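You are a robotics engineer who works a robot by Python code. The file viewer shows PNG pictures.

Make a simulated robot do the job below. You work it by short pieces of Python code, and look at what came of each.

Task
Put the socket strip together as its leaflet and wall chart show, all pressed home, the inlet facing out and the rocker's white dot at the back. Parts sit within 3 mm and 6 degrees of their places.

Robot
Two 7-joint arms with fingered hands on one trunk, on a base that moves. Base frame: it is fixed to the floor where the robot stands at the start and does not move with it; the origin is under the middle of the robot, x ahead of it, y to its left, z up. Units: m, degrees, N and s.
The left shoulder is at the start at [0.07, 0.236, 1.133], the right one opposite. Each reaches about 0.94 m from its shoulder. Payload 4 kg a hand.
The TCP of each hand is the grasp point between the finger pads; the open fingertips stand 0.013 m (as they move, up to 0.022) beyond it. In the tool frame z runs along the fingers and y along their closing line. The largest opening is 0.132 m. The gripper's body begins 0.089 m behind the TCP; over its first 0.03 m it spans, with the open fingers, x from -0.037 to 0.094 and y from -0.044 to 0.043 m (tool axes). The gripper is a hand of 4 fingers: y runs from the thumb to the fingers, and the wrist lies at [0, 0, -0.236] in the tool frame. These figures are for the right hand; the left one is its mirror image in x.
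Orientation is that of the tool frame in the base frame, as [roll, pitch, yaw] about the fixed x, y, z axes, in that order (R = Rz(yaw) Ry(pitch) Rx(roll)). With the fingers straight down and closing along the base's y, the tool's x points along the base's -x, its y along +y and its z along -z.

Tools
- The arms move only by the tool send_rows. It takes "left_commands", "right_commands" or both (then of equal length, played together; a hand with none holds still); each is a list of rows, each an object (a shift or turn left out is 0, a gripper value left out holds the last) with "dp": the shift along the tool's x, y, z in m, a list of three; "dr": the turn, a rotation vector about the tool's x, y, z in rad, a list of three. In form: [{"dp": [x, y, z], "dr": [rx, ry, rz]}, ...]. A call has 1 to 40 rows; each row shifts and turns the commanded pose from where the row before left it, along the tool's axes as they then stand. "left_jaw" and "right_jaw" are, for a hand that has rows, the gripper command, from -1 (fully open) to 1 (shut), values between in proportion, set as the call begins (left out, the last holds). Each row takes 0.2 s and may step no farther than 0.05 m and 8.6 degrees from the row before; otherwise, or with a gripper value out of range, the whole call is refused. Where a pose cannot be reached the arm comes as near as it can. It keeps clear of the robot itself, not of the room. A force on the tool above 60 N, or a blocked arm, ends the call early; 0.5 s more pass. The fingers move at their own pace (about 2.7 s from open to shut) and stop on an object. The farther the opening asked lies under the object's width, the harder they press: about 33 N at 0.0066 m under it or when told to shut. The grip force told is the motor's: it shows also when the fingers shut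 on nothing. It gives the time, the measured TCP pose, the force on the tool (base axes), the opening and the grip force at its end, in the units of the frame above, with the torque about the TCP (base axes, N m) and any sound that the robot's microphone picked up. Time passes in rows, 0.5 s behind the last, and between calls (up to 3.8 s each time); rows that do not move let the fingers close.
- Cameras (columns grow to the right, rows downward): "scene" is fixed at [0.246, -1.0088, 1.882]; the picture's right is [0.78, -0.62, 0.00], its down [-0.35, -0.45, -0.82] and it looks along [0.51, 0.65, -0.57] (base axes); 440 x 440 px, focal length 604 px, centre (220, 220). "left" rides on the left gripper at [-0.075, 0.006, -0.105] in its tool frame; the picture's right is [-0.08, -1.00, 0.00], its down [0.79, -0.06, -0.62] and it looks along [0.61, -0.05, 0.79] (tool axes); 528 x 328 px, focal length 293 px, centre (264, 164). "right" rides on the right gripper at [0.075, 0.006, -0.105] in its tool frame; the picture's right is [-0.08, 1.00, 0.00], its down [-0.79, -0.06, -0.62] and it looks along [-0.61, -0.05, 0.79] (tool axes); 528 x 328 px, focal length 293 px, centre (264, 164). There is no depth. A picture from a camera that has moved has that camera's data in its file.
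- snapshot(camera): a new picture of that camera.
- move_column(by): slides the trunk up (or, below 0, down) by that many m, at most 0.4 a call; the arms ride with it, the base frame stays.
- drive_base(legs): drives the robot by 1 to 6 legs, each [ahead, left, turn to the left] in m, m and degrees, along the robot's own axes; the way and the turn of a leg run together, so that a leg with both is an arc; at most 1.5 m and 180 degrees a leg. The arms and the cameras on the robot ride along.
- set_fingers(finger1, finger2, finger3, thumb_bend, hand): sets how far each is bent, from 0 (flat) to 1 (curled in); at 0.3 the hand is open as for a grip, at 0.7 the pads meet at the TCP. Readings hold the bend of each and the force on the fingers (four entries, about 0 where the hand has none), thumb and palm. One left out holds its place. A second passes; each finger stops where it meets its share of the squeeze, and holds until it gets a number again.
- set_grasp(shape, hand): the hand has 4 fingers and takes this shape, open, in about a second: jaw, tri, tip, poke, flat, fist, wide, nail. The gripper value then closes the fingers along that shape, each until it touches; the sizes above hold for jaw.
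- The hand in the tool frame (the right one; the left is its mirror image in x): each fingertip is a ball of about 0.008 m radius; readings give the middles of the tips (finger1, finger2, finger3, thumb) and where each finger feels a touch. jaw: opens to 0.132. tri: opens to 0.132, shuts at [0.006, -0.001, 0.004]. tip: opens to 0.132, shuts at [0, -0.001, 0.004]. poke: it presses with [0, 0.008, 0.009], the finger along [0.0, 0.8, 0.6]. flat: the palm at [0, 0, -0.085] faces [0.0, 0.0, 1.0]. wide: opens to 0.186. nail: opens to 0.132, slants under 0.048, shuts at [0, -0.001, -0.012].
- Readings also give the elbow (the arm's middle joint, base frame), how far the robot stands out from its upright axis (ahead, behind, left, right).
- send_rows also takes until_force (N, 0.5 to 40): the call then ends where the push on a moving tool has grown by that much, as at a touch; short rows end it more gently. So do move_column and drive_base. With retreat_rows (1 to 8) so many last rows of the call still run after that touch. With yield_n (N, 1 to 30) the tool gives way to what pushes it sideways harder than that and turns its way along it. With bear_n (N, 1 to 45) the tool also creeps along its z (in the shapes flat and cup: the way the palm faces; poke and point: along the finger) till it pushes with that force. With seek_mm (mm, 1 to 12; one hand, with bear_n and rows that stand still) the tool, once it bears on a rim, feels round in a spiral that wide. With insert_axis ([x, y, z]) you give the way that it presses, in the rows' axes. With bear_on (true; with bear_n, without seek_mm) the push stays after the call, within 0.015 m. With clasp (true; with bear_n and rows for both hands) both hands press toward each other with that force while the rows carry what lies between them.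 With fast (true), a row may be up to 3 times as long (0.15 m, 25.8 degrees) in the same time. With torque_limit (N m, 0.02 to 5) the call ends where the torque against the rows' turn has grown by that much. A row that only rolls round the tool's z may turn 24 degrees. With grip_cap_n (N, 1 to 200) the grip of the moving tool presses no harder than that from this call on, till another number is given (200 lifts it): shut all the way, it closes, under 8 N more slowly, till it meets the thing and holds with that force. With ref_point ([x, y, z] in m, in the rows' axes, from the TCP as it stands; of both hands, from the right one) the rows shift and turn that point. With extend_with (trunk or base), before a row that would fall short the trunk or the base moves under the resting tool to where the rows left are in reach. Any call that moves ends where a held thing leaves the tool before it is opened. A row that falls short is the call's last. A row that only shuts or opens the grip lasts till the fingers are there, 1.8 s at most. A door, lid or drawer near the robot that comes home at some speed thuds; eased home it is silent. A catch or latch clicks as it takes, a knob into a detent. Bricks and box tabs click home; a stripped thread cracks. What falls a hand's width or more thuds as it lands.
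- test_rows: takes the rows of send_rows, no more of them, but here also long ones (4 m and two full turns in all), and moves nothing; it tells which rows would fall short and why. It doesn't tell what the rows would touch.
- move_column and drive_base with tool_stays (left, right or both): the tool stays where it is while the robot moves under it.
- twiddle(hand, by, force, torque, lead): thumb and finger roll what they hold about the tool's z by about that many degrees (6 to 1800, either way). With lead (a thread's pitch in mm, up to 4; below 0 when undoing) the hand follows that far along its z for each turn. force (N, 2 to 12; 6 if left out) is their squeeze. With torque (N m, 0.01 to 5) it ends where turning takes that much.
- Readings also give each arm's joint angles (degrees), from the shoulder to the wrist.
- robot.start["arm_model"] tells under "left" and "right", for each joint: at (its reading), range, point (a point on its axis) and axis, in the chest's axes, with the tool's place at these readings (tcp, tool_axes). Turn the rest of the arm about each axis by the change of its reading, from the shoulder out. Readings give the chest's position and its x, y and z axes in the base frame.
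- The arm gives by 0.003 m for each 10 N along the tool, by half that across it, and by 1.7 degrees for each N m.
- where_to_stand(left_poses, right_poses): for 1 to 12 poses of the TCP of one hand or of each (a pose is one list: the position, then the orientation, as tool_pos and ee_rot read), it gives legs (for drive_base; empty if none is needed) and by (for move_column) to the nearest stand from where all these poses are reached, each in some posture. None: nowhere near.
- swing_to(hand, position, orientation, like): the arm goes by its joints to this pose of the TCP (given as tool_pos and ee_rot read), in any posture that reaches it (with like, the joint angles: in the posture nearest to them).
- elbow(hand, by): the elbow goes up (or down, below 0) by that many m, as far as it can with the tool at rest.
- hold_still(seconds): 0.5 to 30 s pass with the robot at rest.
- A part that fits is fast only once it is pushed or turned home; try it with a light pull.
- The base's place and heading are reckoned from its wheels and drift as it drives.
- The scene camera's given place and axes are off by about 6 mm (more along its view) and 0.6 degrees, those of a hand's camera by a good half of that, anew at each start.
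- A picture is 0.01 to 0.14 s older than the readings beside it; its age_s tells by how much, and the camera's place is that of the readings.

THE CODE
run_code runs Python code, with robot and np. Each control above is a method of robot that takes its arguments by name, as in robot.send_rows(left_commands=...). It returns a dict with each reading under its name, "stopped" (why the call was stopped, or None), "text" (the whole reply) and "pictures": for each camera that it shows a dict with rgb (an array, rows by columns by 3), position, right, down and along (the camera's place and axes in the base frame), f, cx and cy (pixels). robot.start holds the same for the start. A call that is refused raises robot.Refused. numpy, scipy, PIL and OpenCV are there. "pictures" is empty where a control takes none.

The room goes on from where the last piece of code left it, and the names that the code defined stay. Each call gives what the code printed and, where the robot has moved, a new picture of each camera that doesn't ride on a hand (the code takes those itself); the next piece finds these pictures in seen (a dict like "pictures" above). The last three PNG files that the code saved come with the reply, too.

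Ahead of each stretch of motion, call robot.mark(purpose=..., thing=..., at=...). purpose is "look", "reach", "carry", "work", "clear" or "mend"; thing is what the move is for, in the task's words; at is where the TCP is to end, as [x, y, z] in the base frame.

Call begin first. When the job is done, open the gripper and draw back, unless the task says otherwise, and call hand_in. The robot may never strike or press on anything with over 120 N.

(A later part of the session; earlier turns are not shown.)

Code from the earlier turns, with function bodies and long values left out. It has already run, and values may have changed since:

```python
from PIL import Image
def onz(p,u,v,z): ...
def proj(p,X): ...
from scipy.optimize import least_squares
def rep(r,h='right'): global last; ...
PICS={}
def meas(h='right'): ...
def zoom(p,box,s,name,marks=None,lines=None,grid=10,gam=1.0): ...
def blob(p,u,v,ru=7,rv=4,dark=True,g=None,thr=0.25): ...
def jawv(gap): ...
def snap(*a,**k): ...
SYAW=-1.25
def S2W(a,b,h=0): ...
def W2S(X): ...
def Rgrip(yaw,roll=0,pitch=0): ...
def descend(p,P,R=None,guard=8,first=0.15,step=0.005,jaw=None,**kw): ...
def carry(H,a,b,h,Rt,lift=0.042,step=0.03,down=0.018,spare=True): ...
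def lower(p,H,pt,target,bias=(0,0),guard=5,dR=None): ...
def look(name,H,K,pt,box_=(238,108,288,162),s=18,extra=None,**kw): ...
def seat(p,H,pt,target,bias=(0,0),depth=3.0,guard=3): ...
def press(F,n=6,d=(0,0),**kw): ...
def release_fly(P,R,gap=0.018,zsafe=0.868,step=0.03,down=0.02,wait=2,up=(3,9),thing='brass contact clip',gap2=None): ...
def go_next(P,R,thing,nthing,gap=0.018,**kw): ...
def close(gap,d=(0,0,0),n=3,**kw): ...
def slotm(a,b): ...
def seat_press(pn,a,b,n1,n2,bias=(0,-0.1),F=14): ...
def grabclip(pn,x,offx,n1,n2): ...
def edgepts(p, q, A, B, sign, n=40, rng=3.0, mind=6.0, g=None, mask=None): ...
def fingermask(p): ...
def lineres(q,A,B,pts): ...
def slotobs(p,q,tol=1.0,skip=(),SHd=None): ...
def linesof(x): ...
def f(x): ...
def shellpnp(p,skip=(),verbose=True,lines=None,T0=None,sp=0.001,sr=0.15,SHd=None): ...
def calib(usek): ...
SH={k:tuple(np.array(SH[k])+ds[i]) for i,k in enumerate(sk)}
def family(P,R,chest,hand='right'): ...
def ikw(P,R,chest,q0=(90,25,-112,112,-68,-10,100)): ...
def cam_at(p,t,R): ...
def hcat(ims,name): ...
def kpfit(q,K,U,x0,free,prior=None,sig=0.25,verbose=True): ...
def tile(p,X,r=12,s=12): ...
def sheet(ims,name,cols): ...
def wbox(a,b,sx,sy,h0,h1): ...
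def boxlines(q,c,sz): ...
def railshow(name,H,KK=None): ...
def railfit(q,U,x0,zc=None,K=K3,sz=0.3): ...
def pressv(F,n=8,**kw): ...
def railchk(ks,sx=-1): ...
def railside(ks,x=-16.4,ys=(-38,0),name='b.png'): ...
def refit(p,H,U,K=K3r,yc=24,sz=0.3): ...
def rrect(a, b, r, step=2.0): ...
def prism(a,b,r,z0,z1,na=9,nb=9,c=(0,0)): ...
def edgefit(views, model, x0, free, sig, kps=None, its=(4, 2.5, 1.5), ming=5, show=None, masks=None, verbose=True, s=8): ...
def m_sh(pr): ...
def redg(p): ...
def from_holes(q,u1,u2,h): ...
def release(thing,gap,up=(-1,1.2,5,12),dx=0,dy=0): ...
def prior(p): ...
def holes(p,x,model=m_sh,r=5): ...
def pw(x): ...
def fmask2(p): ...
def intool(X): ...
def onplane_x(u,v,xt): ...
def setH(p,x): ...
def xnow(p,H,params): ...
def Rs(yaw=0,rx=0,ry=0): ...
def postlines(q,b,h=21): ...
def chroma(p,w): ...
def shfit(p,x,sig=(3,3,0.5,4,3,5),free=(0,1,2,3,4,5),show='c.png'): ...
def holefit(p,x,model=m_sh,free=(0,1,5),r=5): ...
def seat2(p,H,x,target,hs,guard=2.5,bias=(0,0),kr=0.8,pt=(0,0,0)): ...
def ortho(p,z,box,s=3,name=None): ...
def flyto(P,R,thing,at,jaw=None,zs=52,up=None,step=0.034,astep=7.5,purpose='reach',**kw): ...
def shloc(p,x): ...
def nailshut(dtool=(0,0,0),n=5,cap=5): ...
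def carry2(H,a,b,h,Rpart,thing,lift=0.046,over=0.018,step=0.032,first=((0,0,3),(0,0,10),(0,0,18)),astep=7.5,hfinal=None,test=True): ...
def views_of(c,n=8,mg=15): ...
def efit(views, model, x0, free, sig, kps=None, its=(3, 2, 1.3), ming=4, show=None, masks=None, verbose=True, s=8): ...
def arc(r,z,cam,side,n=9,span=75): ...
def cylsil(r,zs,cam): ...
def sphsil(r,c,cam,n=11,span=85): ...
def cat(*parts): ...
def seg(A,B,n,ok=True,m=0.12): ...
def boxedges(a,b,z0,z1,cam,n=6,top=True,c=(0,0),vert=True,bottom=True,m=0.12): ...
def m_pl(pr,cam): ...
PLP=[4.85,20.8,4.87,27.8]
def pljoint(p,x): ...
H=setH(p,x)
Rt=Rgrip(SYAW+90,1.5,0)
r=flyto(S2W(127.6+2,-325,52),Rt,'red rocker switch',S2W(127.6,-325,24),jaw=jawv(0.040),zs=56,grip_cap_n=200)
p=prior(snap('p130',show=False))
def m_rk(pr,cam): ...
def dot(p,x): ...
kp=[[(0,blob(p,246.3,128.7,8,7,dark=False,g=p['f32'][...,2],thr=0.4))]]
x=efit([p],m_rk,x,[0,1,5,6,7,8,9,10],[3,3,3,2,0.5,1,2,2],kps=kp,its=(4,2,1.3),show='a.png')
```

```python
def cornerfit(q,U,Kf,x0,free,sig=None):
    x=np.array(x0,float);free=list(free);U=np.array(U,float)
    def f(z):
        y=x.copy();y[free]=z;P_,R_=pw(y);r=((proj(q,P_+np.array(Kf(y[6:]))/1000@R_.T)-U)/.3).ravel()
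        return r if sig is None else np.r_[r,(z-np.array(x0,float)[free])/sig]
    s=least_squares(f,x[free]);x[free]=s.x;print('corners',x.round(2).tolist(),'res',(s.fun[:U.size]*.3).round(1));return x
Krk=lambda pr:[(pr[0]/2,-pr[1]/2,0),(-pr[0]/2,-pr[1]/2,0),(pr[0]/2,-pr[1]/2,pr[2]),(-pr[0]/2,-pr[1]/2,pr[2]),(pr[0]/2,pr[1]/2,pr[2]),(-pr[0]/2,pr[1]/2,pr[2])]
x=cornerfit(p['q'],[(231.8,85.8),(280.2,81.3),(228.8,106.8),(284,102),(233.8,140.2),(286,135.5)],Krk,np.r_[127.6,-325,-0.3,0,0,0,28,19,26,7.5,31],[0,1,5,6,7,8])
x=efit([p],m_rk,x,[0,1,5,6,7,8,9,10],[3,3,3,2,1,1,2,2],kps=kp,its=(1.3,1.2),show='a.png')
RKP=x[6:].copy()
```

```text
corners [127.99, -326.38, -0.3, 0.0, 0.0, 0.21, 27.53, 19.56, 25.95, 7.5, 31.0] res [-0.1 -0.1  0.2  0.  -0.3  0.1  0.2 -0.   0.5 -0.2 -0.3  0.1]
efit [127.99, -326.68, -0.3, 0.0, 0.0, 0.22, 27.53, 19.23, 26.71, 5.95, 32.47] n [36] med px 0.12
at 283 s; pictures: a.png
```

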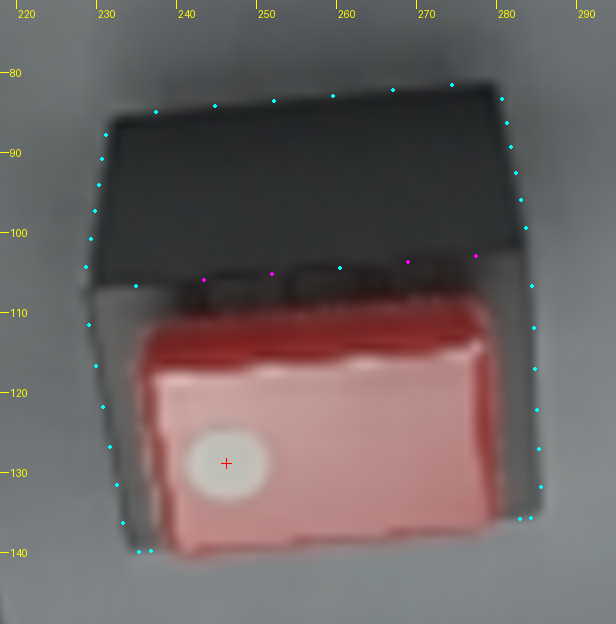

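```python
x=efit([p],m_rk,np.r_[x[:6],27.5,19.2,26.2,6,32],[0,1,5,9,10],[3,3,3,2,2],kps=kp,its=(1.3,1.2));RKP=x[6:].copy()
Pp,Rp=pw(x);Rt=Rgrip(SYAW+x[5]+90,2.0,0);G=Pp+[0,0,0.0243]-Rt@np.array([0,0.0003,0])
r=descend(p,G,Rt,guard=3,jaw=jawv(0.036));assert not r['stopped']
p=prior(snap('p131',show=False));print('tool',W2S(p['T'][0]))
def rkfit(p,x,free,sig,its=(2,1.3),show='a.png'):
    o=dot(p,x);P_,R_=pw(x);d=o[0][1]-proj(p['q'],P_+R_@np.array([x[9],0,x[10]])/1000)
    if np.abs(d).max()>1.2:
        X=P_+R_@np.array([x[9],0,x[10]])/1000;Y=onz(p['q'],*o[0][1],X[2]);x=x.copy();x[:2]+=(W2S(Y)-W2S(X))[:2]
    return efit([p],m_rk,x,free,sig,kps=[dot(p,x)],its=its,show=show)
x=rkfit(p,x,[0,1,2,5],[3,3,1,2]);t,R=p['T'];print('axis at pinch in tool',(R.T@(pw(x)[0]+[0,0,0.02]-t)*1000).round(2))
zoom(p,(150,60,400,230),4,'b.png',gam=.8,grid=20)
```

```text
efit [128.0, -326.58, -0.3, 0.0, 0.0, 0.26, 27.5, 19.2, 26.2, 5.96, 32.3] n [36] med px 0.2
t 285.1 stop: None | pos [0.9087, -0.3186, 0.8346] [178.4, 0.1, -90.8] F [0.3, -0.5, 1.0] T [0.05, -0.01, 0.03] gap 0.0359 grip 0.1
   meas-cmd mm [-2.2  0.9 -1.2] deg [ 0.28 -0.32  0.11]
right_finger forces: [0.0, 0.0, 0.1, 0.0, 0.0, 0.1]
right_fingertips: [[0.0229, 0.1, -0.0098], [-0.0005, 0.0259, 0.005], [-0.0234, 0.0987, -0.0094], [0.0006, -0.0282, 0.0038]]
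right_joint angles: [94.7, 56.0, -122.7, 85.6, -62.7, 5.6, -58.8]
tool [ 128.3578 -325.0628   24.06  ]
efit [127.67, -326.46, 0.52, 0.0, 0.0, 0.34, 27.5, 19.2, 26.2, 5.96, 32.3] n [38] med px 0.2
axis at pinch in tool [1.4  0.59 3.56]
at 285 s; pictures: scene, a.png, b.png
```

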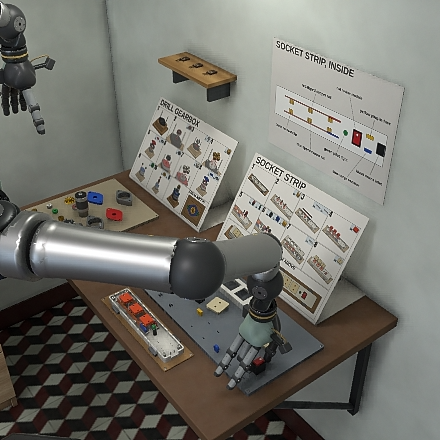

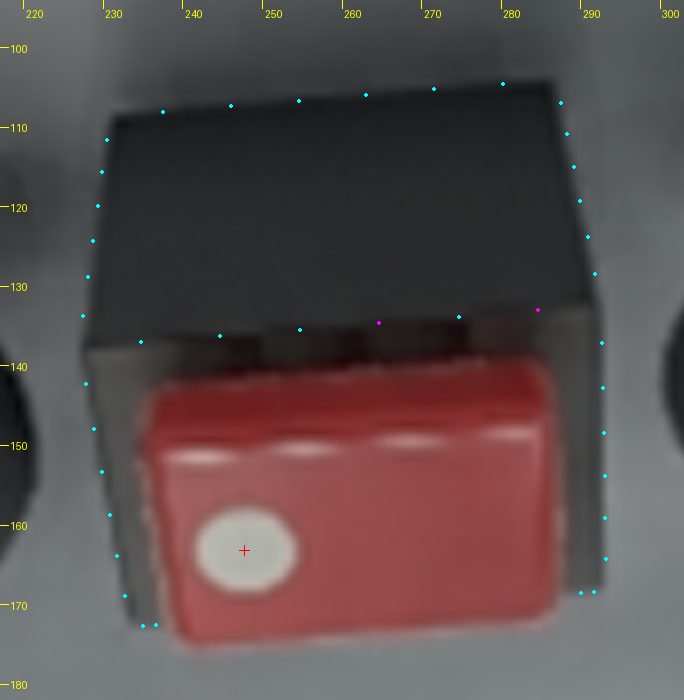

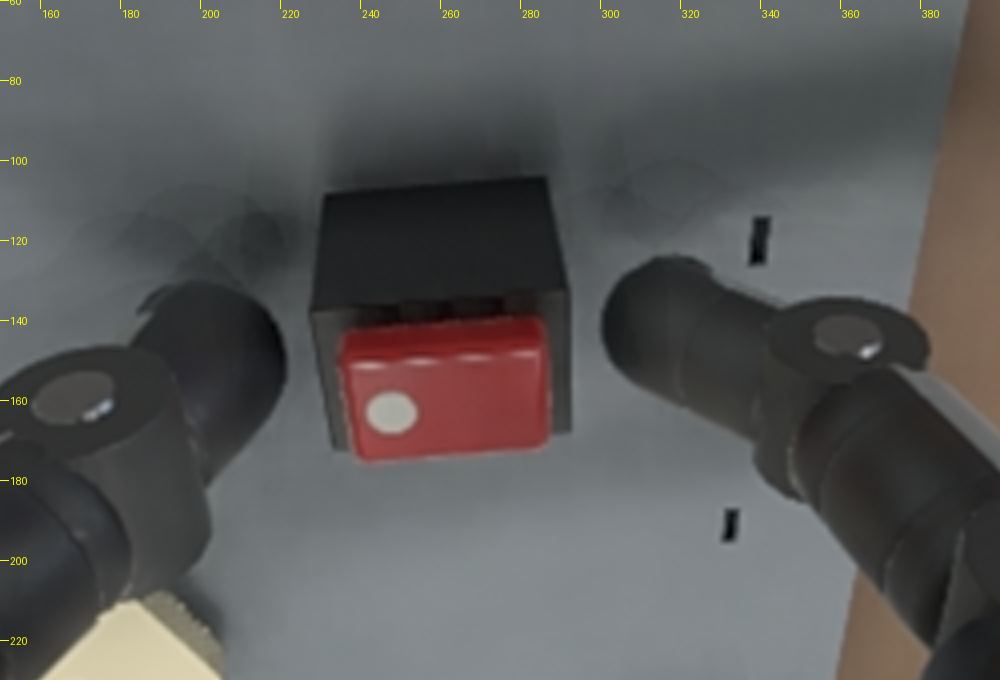

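```python
r=close(0.0215,d=(-0.4,-0.6,0),n=3,grip_cap_n=20);assert not r['stopped']
p=prior(snap('p132',show=False))
x=rkfit(p,x,[0,1,2,3,4,5],[3,3,1,2,2,2]);t,R=p['T'];print('axis at pinch in tool',(R.T@(pw(x)[0]+pw(x)[1]@[0,0,0.02]-t)*1000).round(2))
H=setH(p,x);ff=last['right_finger forces'];assert ff[1]>8 and ff[4]>8
r=carry2(H,1.5,-114.5,12,Rs(0),'red rocker switch',first=((0,0,3),(0,0,8),(0,0,16)),lift=0.034,over=0.018,hfinal=0)
p=snap('p133',show=False);q=shellpnp(p);print('tool',W2S(p['T'][0]))
x=xnow(p,H,RKP);print(x[:6].round(2));x=rkfit(p,x,[0,1,2,3,4,5],[3,3,0.5,3,3,2],show='c.png')
zoom(p,(150,0,380,230),4.5,'b.png',gam=.8,marks=[proj(q,S2W(*SH[k])) for k in('fuA','fuB','varA','varB','rkF','rkB')])
```

```text
t 286.8 stop: None | pos [0.9088, -0.3184, 0.8337] [178.4, 0.1, -90.8] F [0.1, -0.3, 0.2] T [-0.02, -0.01, 0.0] gap 0.0248 grip 16.4
   meas-cmd mm [-1.7  1.7 -2.1] deg [ 0.28 -0.32  0.11]
right_mean force: [0.13, 0.04, 0.2]
right_finger forces: [0.1, 15.2, 0.0, 0.0, 15.2, 0.0]
right_fingertips: [[0.0234, 0.087, 0.0], [-0.0002, 0.0188, 0.0054], [-0.023, 0.085, 0.0008], [-0.0002, -0.0206, 0.0029]]
right_touch: [-, [0.0001, 0.0141, 0.0047], -, [0.0001, -0.014, 0.0033]]
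right_joint angles: [94.8, 56.1, -122.7, 85.7, -62.8, 5.6, -58.8]
[0.17, 0.64, 0.19, 0.62]
efit [128.55, -326.9, 0.31, -0.31, -0.79, 0.4, 27.5, 19.2, 26.2, 5.96, 32.3] n [36] med px 0.21
axis at pinch in tool [0.69 0.15 3.37]
t 290.3 stop: None | pos [0.7847, -0.1024, 0.845] [177.7, 0.5, -91.0] F [0.0, 0.4, 0.4] T [0.01, -0.02, -0.01] gap 0.0247 grip 16.1
   meas-cmd mm [-2.2  1.6 -1.2] deg [ 0.07 -0.11  0.2 ]
right_finger forces: [0.0, 14.1, 0.1, 0.1, 14.2, 0.0]
right_fingertips: [[0.0228, 0.078, 0.0042], [-0.0002, 0.0188, 0.0054], [-0.0233, 0.0778, 0.0038], [-0.0002, -0.0206, 0.0029]]
right_touch: [-, [0.0003, 0.0138, 0.0043], -, [-0.0003, -0.0137, 0.0028]]
right_joint angles: [92.1, 45.2, -117.0, 121.0, -67.0, -9.3, -15.6]
loc: slots ['varA', 'varB', 'fuA', 'fuB'] edges {'backOut': 40, 'backIn': 35, 'frontIn': 37, 'matTop': 29, 'endOutL': 8, 'endInL': 5} med res 0.25 corr [ 1.03 -0.44 -0.09 -0.22  0.03  0.08]
tool [   0.6242 -112.0817   34.591 ]
[   0.38 -112.77   11.23   -0.05   -0.09    0.34]
efit [0.37, -112.52, 10.81, 0.12, -0.12, -0.03, 27.5, 19.2, 26.2, 5.96, 32.3] n [39] med px 0.16
at 290 s; pictures: scene, a.png, c.png, b.png
```

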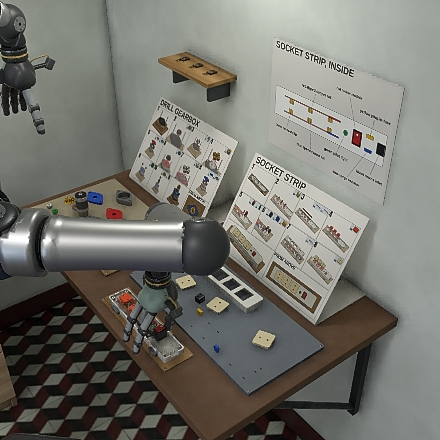

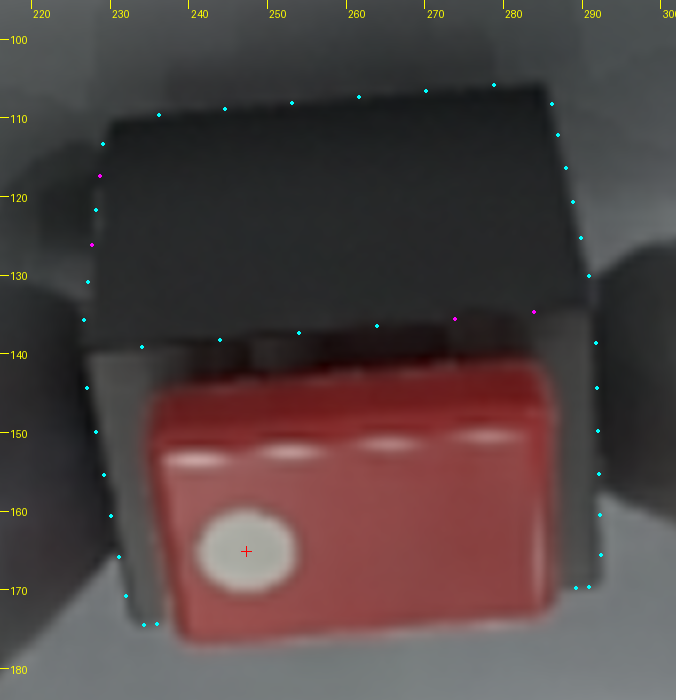

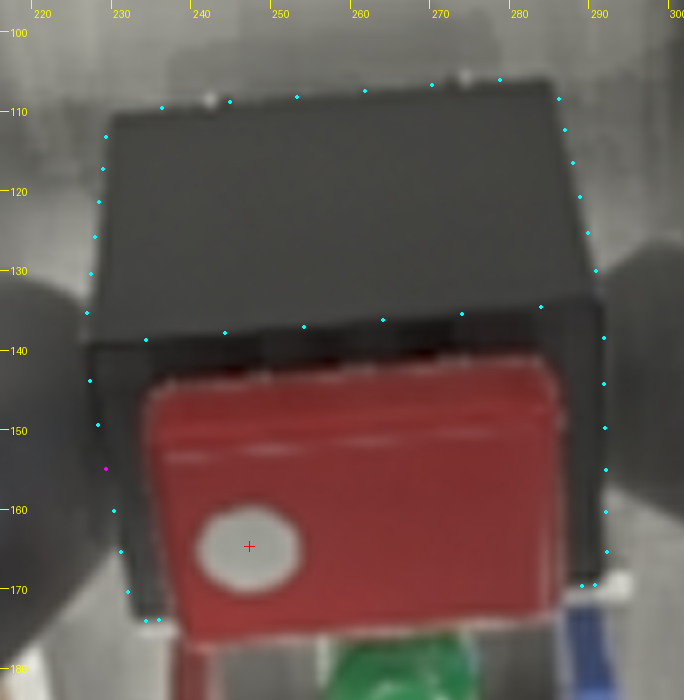

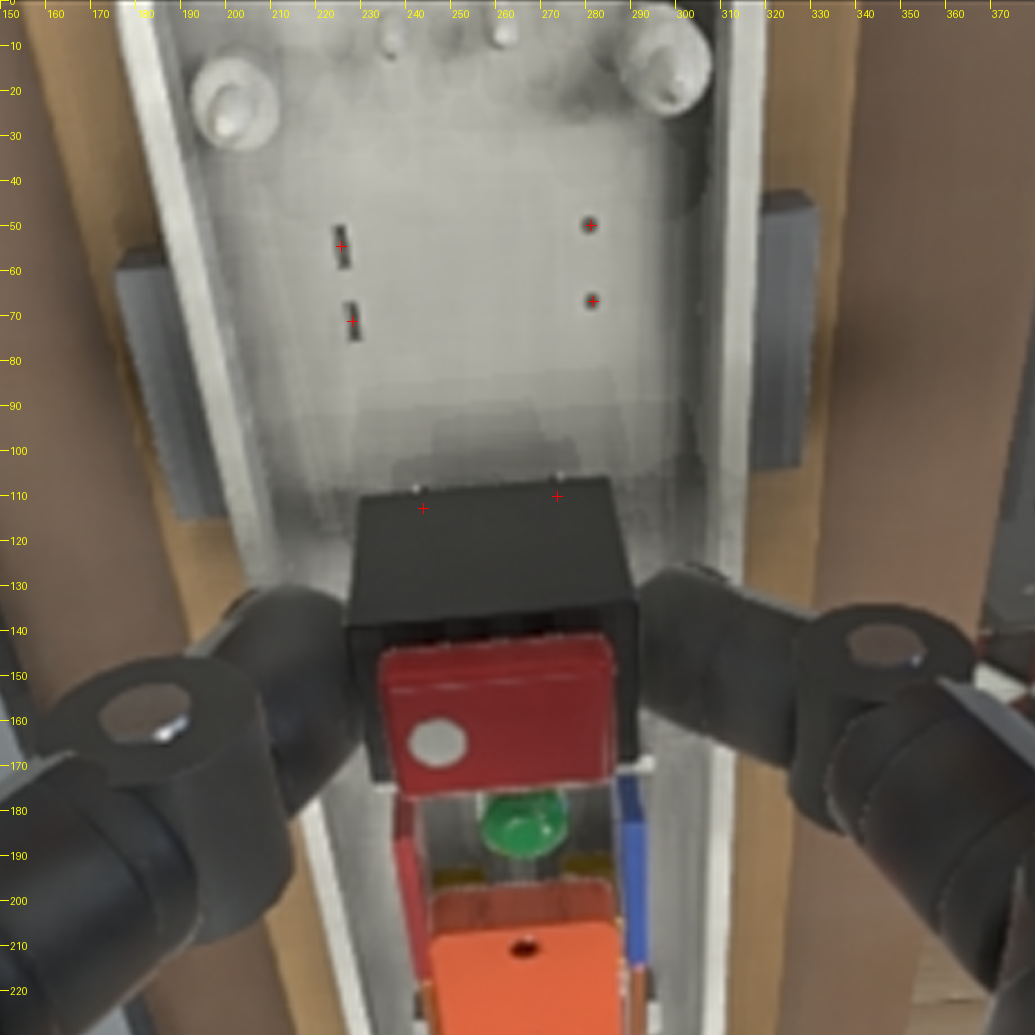

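```python
H=setH(p,x)
r=lower(p,H,(0,0,0),(0,-114.2,7.0),dR=(-x[3],-x[4],-x[5]),guard=3,bias=(0,0.2))
p=snap('p134',show=False);q=shellpnp(p);x=rkfit(p,xnow(p,H,RKP),[0,1,2,3,4,5],[3,3,0.5,3,3,2]);H=setH(p,x)
if not r['stopped'] and np.abs(x[:2]-[0,-114.2]).max()<1.3:
    r=seat2(p,H,x,(0,-114.2),(0.2,1.0,2.0,3.0,4.0),guard=3,bias=-0.3*(np.array([0,-114.2])-x[:2]))
    p=snap('p135',show=False);q=shellpnp(p);x=rkfit(p,xnow(p,H,RKP),[0,1,2,3,4,5],[3,3,0.5,3,3,2]);H=setH(p,x)
```

```text
shift [-0.37 -1.48 -3.81]
t 291.4 stop: None | pos [0.7843, -0.1046, 0.8422] [177.7, 0.5, -90.9] F [-1.1, 0.1, 0.5] T [0.01, 0.02, -0.03] gap 0.0248 grip 15.3
   meas-cmd mm [-2.3  0.8 -0.2] deg [ 0.19 -0.23  0.27]
right_finger forces: [0.0, 14.7, 0.1, 0.0, 13.9, 0.1]
right_fingertips: [[0.0228, 0.078, 0.0042], [-0.0002, 0.0188, 0.0054], [-0.0233, 0.0778, 0.0038], [-0.0002, -0.0206, 0.0029]]
right_touch: [-, [0.0, 0.0137, 0.0044], -, [-0.0001, -0.0138, 0.0036]]
right_joint angles: [91.7, 45.3, -117.2, 120.6, -66.7, -9.6, -16.2]
loc: slots ['varA', 'varB', 'fuA', 'fuB'] edges {'backOut': 39, 'backIn': 35, 'frontIn': 37, 'matTop': 29, 'endOutL': 8, 'endInL': 4} med res 0.24 corr [ 1.09  0.64 -0.13 -0.18  0.04  0.03]
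efit [0.05, -113.44, 7.41, 0.48, 0.37, 0.44, 27.5, 19.2, 26.2, 5.96, 32.3] n [36] med px 0.21
shift [-0.04 -0.53] [-0.39 -0.3  -0.44]
t 292.8 stop: stopped in row 5 (right hand): the force on the tool changed by as much as was asked; the commanded pose now lies on the row's line, as far along as the tool got | pos [0.7843, -0.1051, 0.8418] [178.0, 0.4, -91.4] F [-0.4, 0.0, 0.0] T [-0.01, 0.03, 0.02] gap 0.0249 grip 16.8
   meas-cmd mm [-2.1  0.7  3.4] deg [ 0.47 -0.24  0.21]
right_finger forces: [0.0, 15.4, 0.0, 0.0, 14.6, 0.0]
right_fingertips: [[0.0228, 0.078, 0.0042], [0.0003, 0.0186, 0.0043], [-0.0233, 0.0778, 0.0038], [-0.0002, -0.0206, 0.0029]]
right_touch: [-, [0.0004, 0.0129, 0.0037], -, [0.0005, -0.0145, 0.004]]
right_joint angles: [91.6, 45.2, -117.2, 120.8, -66.9, -10.1, -15.4]
stopped in row 5 (right hand): the force on the tool changed by as much as was asked; the commanded pose now lies on the row's line, as far along as the tool got
loc: slots ['varA', 'varB', 'fuA', 'fuB'] edges {'backOut': 40, 'backIn': 35, 'frontIn': 37, 'matTop': 27, 'endOutL': 8, 'endInL': 4} med res 0.25 corr [ 1.73  0.62 -1.28 -0.19  0.04  0.09]
efit [0.17, -113.75, 6.93, 1.48, 0.21, -0.29, 27.5, 19.2, 26.2, 5.96, 32.3] n [35] med px 0.21
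at 293 s; pictures: scene, a.png
```

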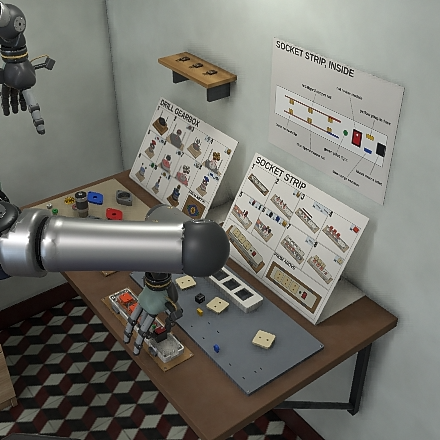

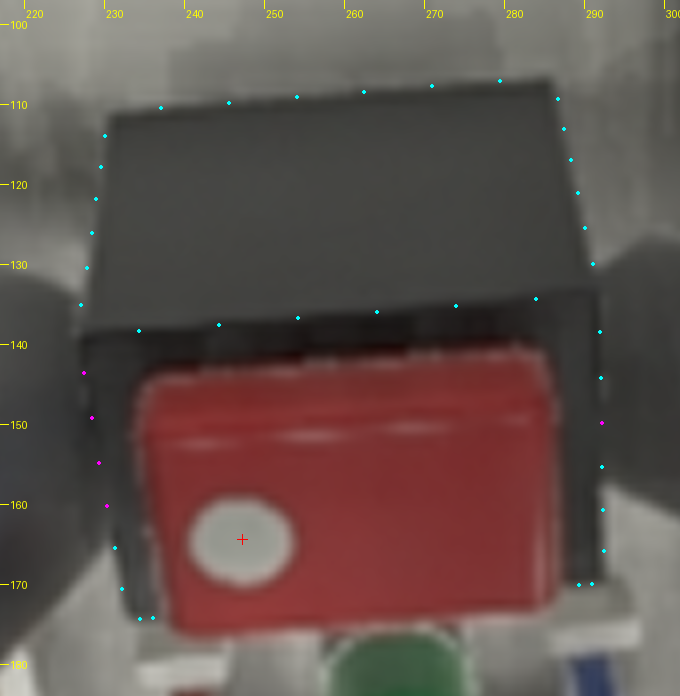

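```python
import inspect
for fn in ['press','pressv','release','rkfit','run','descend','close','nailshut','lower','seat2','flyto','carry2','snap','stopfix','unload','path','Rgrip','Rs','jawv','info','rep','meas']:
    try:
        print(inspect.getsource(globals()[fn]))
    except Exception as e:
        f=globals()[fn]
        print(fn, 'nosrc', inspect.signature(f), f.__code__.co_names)
```

```text
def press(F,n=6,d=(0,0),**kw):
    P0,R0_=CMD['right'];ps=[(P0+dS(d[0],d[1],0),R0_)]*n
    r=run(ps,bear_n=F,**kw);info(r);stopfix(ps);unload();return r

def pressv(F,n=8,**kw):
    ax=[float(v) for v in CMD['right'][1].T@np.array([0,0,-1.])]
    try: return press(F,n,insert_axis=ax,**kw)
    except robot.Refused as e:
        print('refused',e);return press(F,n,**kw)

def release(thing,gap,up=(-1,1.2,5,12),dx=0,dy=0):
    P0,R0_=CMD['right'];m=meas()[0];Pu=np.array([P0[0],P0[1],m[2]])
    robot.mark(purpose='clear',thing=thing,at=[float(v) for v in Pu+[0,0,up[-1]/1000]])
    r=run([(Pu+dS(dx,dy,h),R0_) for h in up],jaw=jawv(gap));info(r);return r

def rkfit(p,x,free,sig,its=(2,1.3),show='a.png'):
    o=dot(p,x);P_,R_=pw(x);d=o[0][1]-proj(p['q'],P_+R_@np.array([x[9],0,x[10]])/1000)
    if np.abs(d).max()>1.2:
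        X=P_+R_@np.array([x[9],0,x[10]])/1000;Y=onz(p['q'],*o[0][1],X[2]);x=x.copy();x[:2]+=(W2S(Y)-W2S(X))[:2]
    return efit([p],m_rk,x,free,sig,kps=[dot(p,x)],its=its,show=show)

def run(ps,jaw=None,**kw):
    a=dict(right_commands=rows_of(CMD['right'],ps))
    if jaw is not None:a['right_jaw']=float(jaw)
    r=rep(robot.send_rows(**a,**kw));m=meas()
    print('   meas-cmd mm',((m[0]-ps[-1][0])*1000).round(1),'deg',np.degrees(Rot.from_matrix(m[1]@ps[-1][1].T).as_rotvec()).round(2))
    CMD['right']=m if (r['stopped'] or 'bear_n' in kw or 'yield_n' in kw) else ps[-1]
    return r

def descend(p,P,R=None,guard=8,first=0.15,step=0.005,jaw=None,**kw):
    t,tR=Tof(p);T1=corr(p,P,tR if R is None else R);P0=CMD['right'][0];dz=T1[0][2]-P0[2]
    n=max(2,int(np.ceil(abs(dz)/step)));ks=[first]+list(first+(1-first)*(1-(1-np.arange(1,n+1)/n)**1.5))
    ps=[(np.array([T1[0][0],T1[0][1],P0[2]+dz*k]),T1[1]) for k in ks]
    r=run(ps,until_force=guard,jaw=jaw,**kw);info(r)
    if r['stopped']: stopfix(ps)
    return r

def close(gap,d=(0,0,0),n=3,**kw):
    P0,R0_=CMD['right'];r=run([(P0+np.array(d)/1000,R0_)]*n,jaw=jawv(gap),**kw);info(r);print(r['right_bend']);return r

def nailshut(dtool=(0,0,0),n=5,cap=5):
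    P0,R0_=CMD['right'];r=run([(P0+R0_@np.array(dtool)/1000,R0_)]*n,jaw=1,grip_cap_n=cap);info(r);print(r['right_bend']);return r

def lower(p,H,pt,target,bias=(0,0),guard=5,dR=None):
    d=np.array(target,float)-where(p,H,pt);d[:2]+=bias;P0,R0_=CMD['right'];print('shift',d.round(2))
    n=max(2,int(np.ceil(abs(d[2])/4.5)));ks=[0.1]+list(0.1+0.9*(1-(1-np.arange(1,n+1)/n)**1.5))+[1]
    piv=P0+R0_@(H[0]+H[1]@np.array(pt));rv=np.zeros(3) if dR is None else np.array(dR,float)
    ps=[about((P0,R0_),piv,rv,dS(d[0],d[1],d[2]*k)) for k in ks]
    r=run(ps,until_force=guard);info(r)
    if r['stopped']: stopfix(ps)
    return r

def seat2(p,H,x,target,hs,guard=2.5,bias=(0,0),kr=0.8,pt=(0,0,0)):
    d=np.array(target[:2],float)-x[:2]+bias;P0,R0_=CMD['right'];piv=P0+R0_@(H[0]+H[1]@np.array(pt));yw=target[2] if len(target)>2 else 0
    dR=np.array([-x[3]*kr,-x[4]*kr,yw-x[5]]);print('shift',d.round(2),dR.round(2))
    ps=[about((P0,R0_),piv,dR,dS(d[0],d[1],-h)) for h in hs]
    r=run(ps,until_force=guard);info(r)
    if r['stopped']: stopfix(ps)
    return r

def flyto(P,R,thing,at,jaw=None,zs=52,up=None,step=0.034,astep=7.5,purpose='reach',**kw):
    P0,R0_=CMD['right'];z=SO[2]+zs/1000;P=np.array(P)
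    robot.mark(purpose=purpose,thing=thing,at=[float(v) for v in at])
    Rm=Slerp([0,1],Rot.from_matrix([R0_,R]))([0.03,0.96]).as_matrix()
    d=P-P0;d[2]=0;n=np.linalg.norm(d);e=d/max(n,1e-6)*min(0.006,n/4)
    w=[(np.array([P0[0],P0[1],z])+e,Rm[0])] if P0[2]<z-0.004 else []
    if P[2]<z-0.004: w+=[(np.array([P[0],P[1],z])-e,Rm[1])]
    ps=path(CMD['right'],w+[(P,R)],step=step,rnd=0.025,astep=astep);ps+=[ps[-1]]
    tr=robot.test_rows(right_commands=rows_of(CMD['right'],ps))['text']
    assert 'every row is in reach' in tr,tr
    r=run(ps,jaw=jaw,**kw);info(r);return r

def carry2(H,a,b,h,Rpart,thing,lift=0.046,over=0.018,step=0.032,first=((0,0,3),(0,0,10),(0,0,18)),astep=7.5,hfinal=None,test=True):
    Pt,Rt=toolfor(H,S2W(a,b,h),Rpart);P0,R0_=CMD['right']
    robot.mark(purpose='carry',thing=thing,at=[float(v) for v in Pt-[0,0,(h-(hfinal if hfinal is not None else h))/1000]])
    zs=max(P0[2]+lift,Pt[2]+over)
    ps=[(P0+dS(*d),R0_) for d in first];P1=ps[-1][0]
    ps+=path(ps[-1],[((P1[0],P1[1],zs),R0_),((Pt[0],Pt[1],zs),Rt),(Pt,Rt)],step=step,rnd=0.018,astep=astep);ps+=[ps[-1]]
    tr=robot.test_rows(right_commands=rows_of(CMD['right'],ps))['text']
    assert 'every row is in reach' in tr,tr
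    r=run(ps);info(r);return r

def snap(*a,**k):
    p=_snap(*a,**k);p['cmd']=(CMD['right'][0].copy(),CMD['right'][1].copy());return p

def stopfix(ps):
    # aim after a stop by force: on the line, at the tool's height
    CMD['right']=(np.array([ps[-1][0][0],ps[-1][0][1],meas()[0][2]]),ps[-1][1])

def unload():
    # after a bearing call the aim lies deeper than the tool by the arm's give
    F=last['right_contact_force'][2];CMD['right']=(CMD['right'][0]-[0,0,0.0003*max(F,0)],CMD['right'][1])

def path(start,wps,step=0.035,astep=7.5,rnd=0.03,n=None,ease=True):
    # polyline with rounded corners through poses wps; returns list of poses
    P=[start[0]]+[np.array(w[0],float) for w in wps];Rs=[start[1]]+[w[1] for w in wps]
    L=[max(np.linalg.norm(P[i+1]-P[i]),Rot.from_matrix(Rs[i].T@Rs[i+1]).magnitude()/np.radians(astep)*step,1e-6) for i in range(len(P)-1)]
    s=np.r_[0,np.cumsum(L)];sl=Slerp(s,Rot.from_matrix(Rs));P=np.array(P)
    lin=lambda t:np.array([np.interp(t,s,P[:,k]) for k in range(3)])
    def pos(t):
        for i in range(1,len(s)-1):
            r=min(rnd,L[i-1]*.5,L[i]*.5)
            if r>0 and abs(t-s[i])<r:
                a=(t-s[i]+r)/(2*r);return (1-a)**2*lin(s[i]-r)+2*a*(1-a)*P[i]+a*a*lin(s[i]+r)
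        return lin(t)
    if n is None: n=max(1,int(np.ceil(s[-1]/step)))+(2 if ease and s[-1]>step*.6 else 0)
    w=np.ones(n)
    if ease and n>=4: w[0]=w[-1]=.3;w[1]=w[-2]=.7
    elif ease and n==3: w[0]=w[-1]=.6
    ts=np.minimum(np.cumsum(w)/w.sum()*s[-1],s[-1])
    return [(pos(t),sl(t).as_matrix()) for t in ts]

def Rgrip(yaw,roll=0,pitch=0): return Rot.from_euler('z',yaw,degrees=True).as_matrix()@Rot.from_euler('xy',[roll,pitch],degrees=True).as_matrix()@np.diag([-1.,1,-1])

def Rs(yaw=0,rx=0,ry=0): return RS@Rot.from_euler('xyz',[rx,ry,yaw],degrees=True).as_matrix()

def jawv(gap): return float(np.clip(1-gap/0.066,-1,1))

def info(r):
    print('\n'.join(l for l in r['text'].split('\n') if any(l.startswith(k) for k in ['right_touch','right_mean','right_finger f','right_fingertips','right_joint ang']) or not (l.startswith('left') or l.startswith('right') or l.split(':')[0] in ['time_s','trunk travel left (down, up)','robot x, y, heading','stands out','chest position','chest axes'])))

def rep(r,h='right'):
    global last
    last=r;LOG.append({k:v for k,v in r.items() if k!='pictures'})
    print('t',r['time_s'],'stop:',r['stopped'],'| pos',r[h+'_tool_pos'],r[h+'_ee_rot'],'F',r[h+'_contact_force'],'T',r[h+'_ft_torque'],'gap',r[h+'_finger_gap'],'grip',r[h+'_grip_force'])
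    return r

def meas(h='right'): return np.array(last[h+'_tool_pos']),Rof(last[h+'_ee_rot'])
at 293 s; pictures: none, as the robot has not moved
```

```python
robot.mark(purpose='work',thing='red rocker switch',at=[float(v) for v in meas()[0]-[0,0,0.006]])
print(x.round(2))
r=press(14,7,d=(0,-0.3))
p=snap('p136',show=False)
print(meas()[0])
x1=xnow(p,H,x[6:]);print(x1.round(2))
```

```text
[   0.17 -113.75    6.93    1.48    0.21   -0.29   27.5    19.2    26.2
    5.96   32.3 ]
t 294.4 stop: None | pos [0.7848, -0.1036, 0.8413] [178.2, 0.2, -91.3] F [-0.5, -0.6, 12.9] T [0.02, 0.02, 0.01] gap 0.0249 grip 17.0
   meas-cmd mm [-1.6  2.5 -0.5] deg [ 0.26 -0.44  0.31]
right_mean force: [-0.73, -0.63, 13.73]
right_finger forces: [0.0, 18.3, 0.1, 0.0, 17.5, 0.0]
right_fingertips: [[0.0228, 0.078, 0.0042], [0.0003, 0.0186, 0.0043], [-0.0233, 0.0778, 0.0038], [-0.0004, -0.0197, 0.0029]]
right_touch: [-, [0.0, 0.0138, 0.0044], -, [0.0003, -0.0132, 0.003]]
right_joint angles: [91.3, 45.2, -117.1, 120.6, -66.7, -10.4, -15.6]
[ 0.7848 -0.1036  0.8413]
Traceback (most recent call last):
  File "code187", line 6, in <module>
    x1=xnow(p,H,x[6:]);print(x1.round(2))
  File "code147", line 4, in xnow
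    t,R=p['T'];P_=t+R@H[0];R_=R@H[1];return np.r_[W2S(P_),Rot.from_matrix(RS.T@R_).as_euler('xyz',degrees=True),params]
        ~^^^^^
KeyError: 'T'
at 294 s; pictures: scene
```

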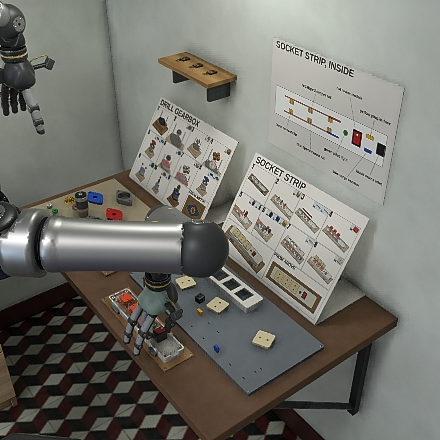

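```python
shellpnp(p)
x1=xnow(p,H,x[6:]);print(x1.round(2))
x1=rkfit(p,x1,[0,1,2,3,4,5],[1,1,1,2,2,2],show='a.png')
zoom(p,(0,0,528,328),2,'b.png',grid=0)
print(x.round(2))
```

```text
loc: slots ['varA', 'varB', 'fuA', 'fuB'] edges {'backOut': 40, 'backIn': 36, 'frontIn': 37, 'matTop': 27, 'endOutL': 8} med res 0.24 corr [ 0.88 -1.01 -0.83 -0.1   0.01  0.03]
[   0.44 -113.61    5.56    1.47   -0.01   -0.3    27.5    19.2    26.2
    5.96   32.3 ]
efit [0.06, -113.68, 6.47, 1.05, -0.07, -0.15, 27.5, 19.2, 26.2, 5.96, 32.3] n [39] med px 0.31
[   0.17 -113.75    6.93    1.48    0.21   -0.29   27.5    19.2    26.2
    5.96   32.3 ]
at 294 s; pictures: a.png, b.png
```

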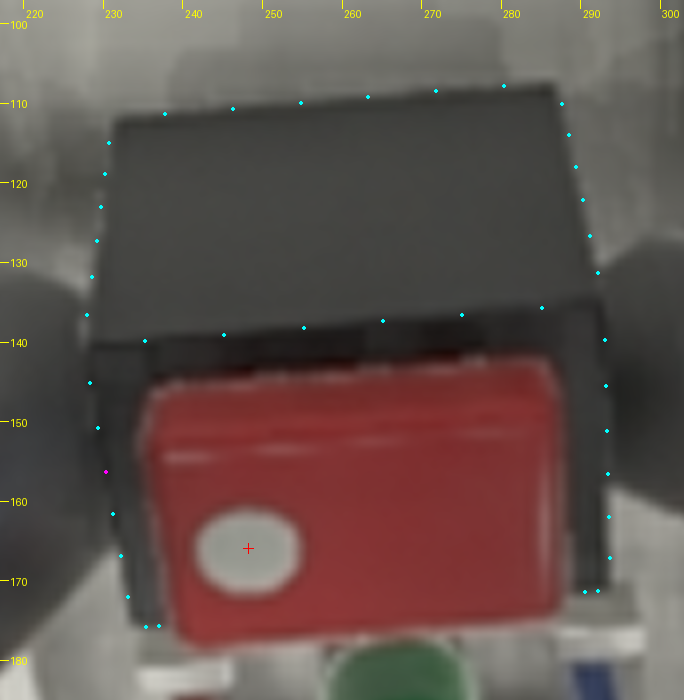

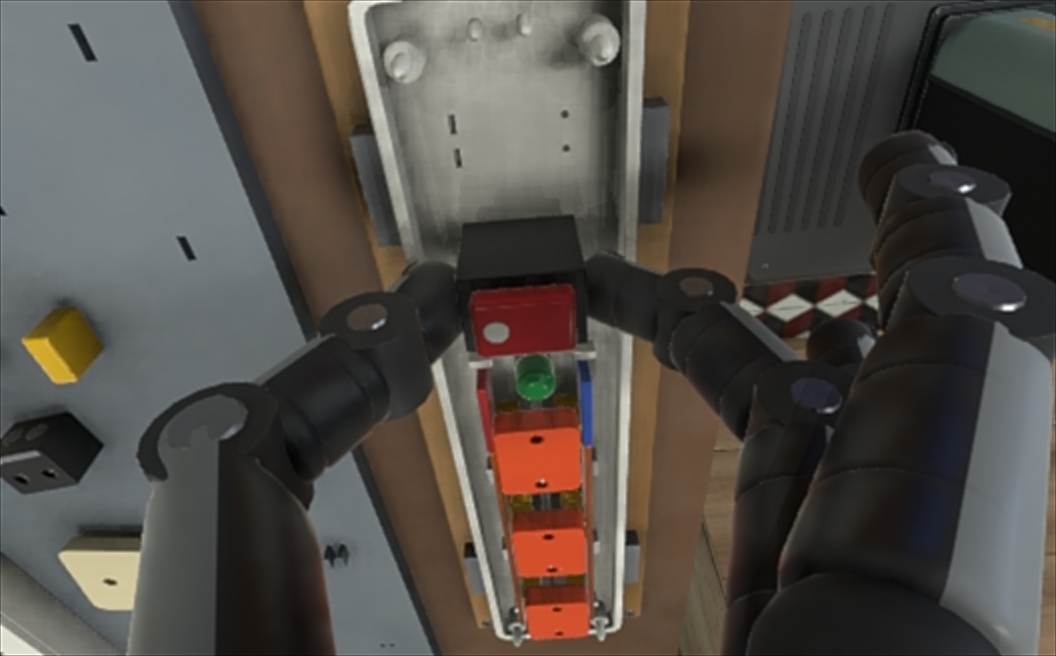

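```python
print(SH if 'SH' in globals() else None)
print([k for k in PICS][-12:])
ims=[]
for k in ['p134','p133','p132']:
    pp=PICS[k];print(k,'T' in pp, W2S(pp['T'][0]).round(1) if 'T' in pp else None)
    ims.append(ortho(pp,0,(-35,35,-180,-70),s=6))
W=max(i.size[0] for i in ims);im=Image.new('RGB',(W,sum(i.size[1] for i in ims)));y=0
for i in ims: im.paste(i,(0,y));y+=i.size[1]
im.save('a.png')
```

```text
{'varA': (np.float64(-13.05239300786763), np.float64(-145.33362681792374)), 'varB': (np.float64(-13.046087738668618), np.float64(-137.2879255465798)), 'rkF': (np.float64(-8.009752951301763), np.float64(-114.23671168776892)), 'rkB': (np.float64(8.040867485915031), np.float64(-114.18560482251522)), 'fuA': (np.float64(13.099797575675053), np.float64(-145.3941792521535)), 'fuB': (np.float64(13.100707398192403), np.float64(-137.36510391502924)), 'plF': (np.float64(-2.503574669153048), np.float64(-88.10443973994582)), 'plB': (np.float64(2.534536904690589), np.float64(-88.11174207735625)), 's3F': (np.float64(-9.498674673894474), np.float64(-50.00518659716456)), 's3B': (np.float64(9.504791464440785), np.float64(-50.01873802206095)), 's2F': (np.float64(-9.494373811274315), np.float64(0.042341730165090866)), 's2B': (np.float64(9.50498445255354), np.float64(-0.027347291877374346)), 's1F': (np.float64(-9.514482280247009), np.float64(50.029567930946975)), 's1B': (np.float64(9.487137544163282), np.float64(49.9968225489273))}
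['p125', 'p126', 'p127', 'p128', 'p129', 'p130', 'p131', 'p132', 'p133', 'p134', 'p135', 'p136']
p134 True [   0.6 -113.3   31.2]
p133 True [   0.6 -112.1   34.6]
p132 True [ 128.5 -326.1   23.7]
at 294 s; pictures: a.png
```

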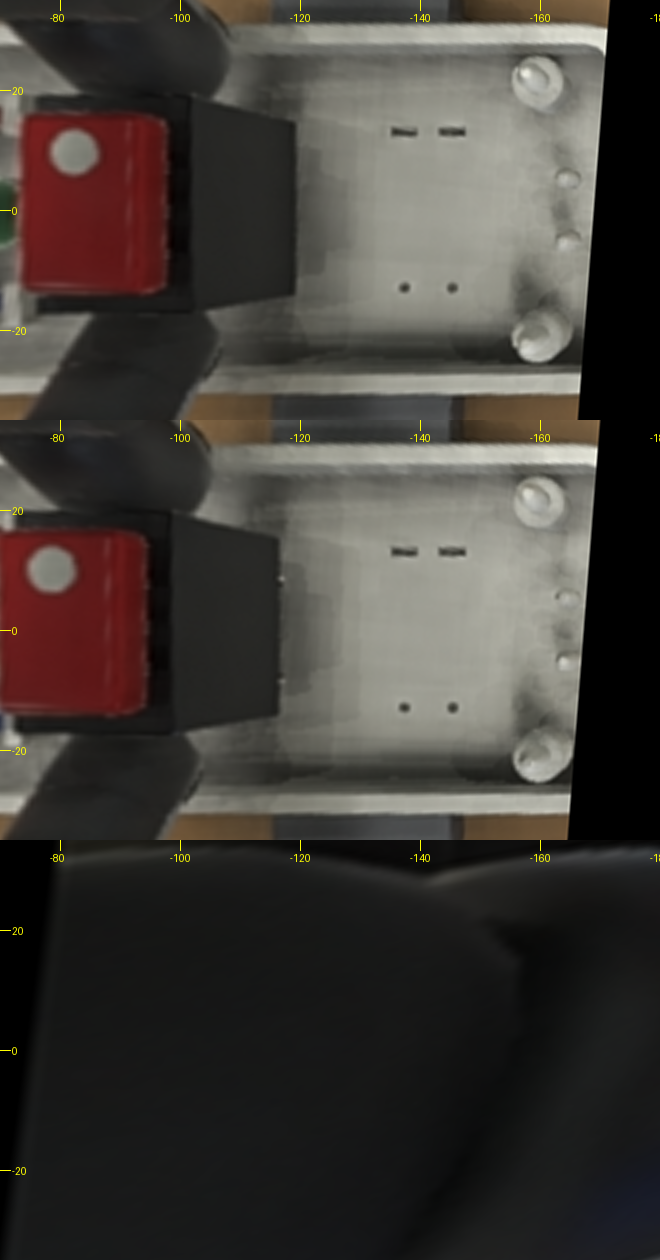

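```python
best=[]
for k,pp in PICS.items():
    if 'q' not in pp: continue
    uv=proj(pp['q'],S2W(0,-114.2,0));d=np.linalg.norm(pp['q']['position']-S2W(0,-114.2,0))
    if 20<uv[0]<508 and 20<uv[1]<308: best.append((round(d,3),k,uv.round()))
print(sorted(best)[:30])
a1=zoom(PICS['p133'],(215,85,305,130),9,None,gam=.7)
a2=zoom(PICS['p134'],(215,85,305,130),9,None,gam=.7)
hcat([a1,a2],'a.png')
```

```text
[(np.float64(0.136), 'p128', array([254.,  84.])), (np.float64(0.142), 'p127', array([254.,  80.])), (np.float64(0.145), 'p126', array([254.,  75.])), (np.float64(0.153), 'p28', array([122., 127.])), (np.float64(0.155), 'p129', array([251.,  69.])), (np.float64(0.155), 'p24', array([120., 118.])), (np.float64(0.155), 'p27', array([123., 124.])), (np.float64(0.156), 'p136', array([260., 120.])), (np.float64(0.156), 'p25', array([123., 123.])), (np.float64(0.156), 'p26', array([124., 123.])), (np.float64(0.157), 'p134', array([259., 117.])), (np.float64(0.157), 'p135', array([260., 119.])), (np.float64(0.157), 'p23', array([127., 117.])), (np.float64(0.159), 'p133', array([259., 112.])), (np.float64(0.163), 'p29', array([132., 114.])), (np.float64(0.165), 'p13', array([137., 163.])), (np.float64(0.166), 'p12', array([139., 162.])), (np.float64(0.166), 'p14', array([139., 163.])), (np.float64(0.166), 'p15', array([139., 163.])), (np.float64(0.17), 'p11', array([142., 155.])), (np.float64(0.173), 'p10', array([145., 147.])), (np.float64(0.173), 'p17', array([143., 149.])), (np.float64(0.175), 'p16', array([151., 146.])), (np.float64(0.175), 'p21', array([142., 103.])), (np.float64(0.175), 'p22', array([142., 103.])), (np.float64(0.182), 'p43', array([ 23., 132.])), (np.float64(0.185), 'p9', array([150., 132.])), (np.float64(0.189), 'p37', array([ 45., 170.])), (np.float64(0.191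), 'p36', array([ 49., 165.])), (np.float64(0.194), 'p35', array([ 50., 163.]))]
at 294 s; pictures: a.png
```

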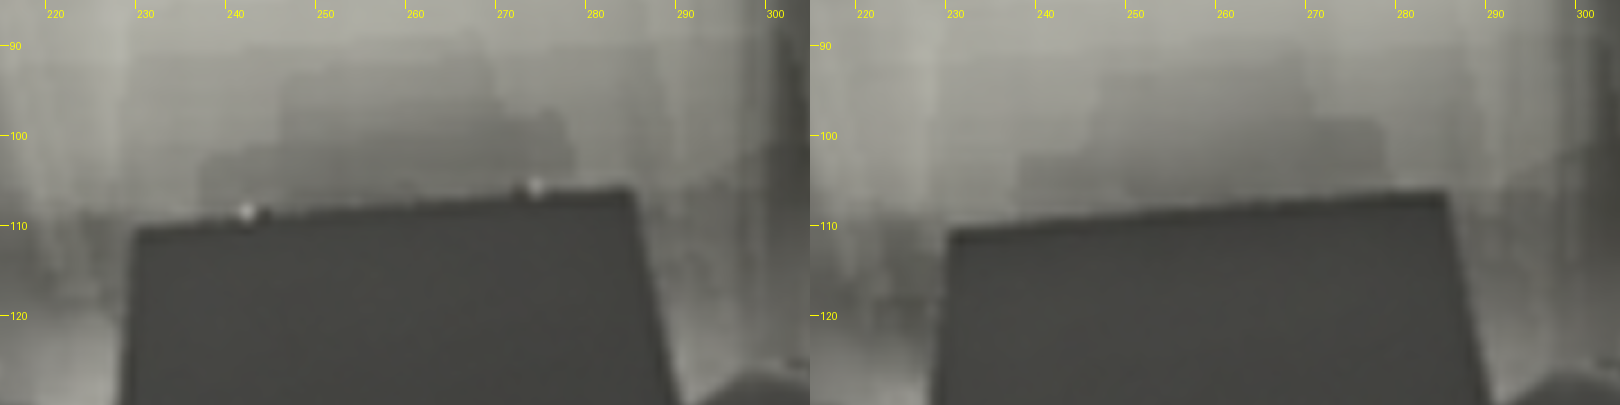

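```python
ims=[ortho(PICS[k],0,(-30,30,-135,-85),s=12) for k in ['p128','p28']]
hcat(ims,'a.png')
hcat([zoom(PICS['p128'],(200,40,320,140),7,None,gam=.8),zoom(PICS['p28'],(70,70,190,190),6,None,gam=.8)],'b.png')
```

```text
at 294 s; pictures: a.png, b.png
```

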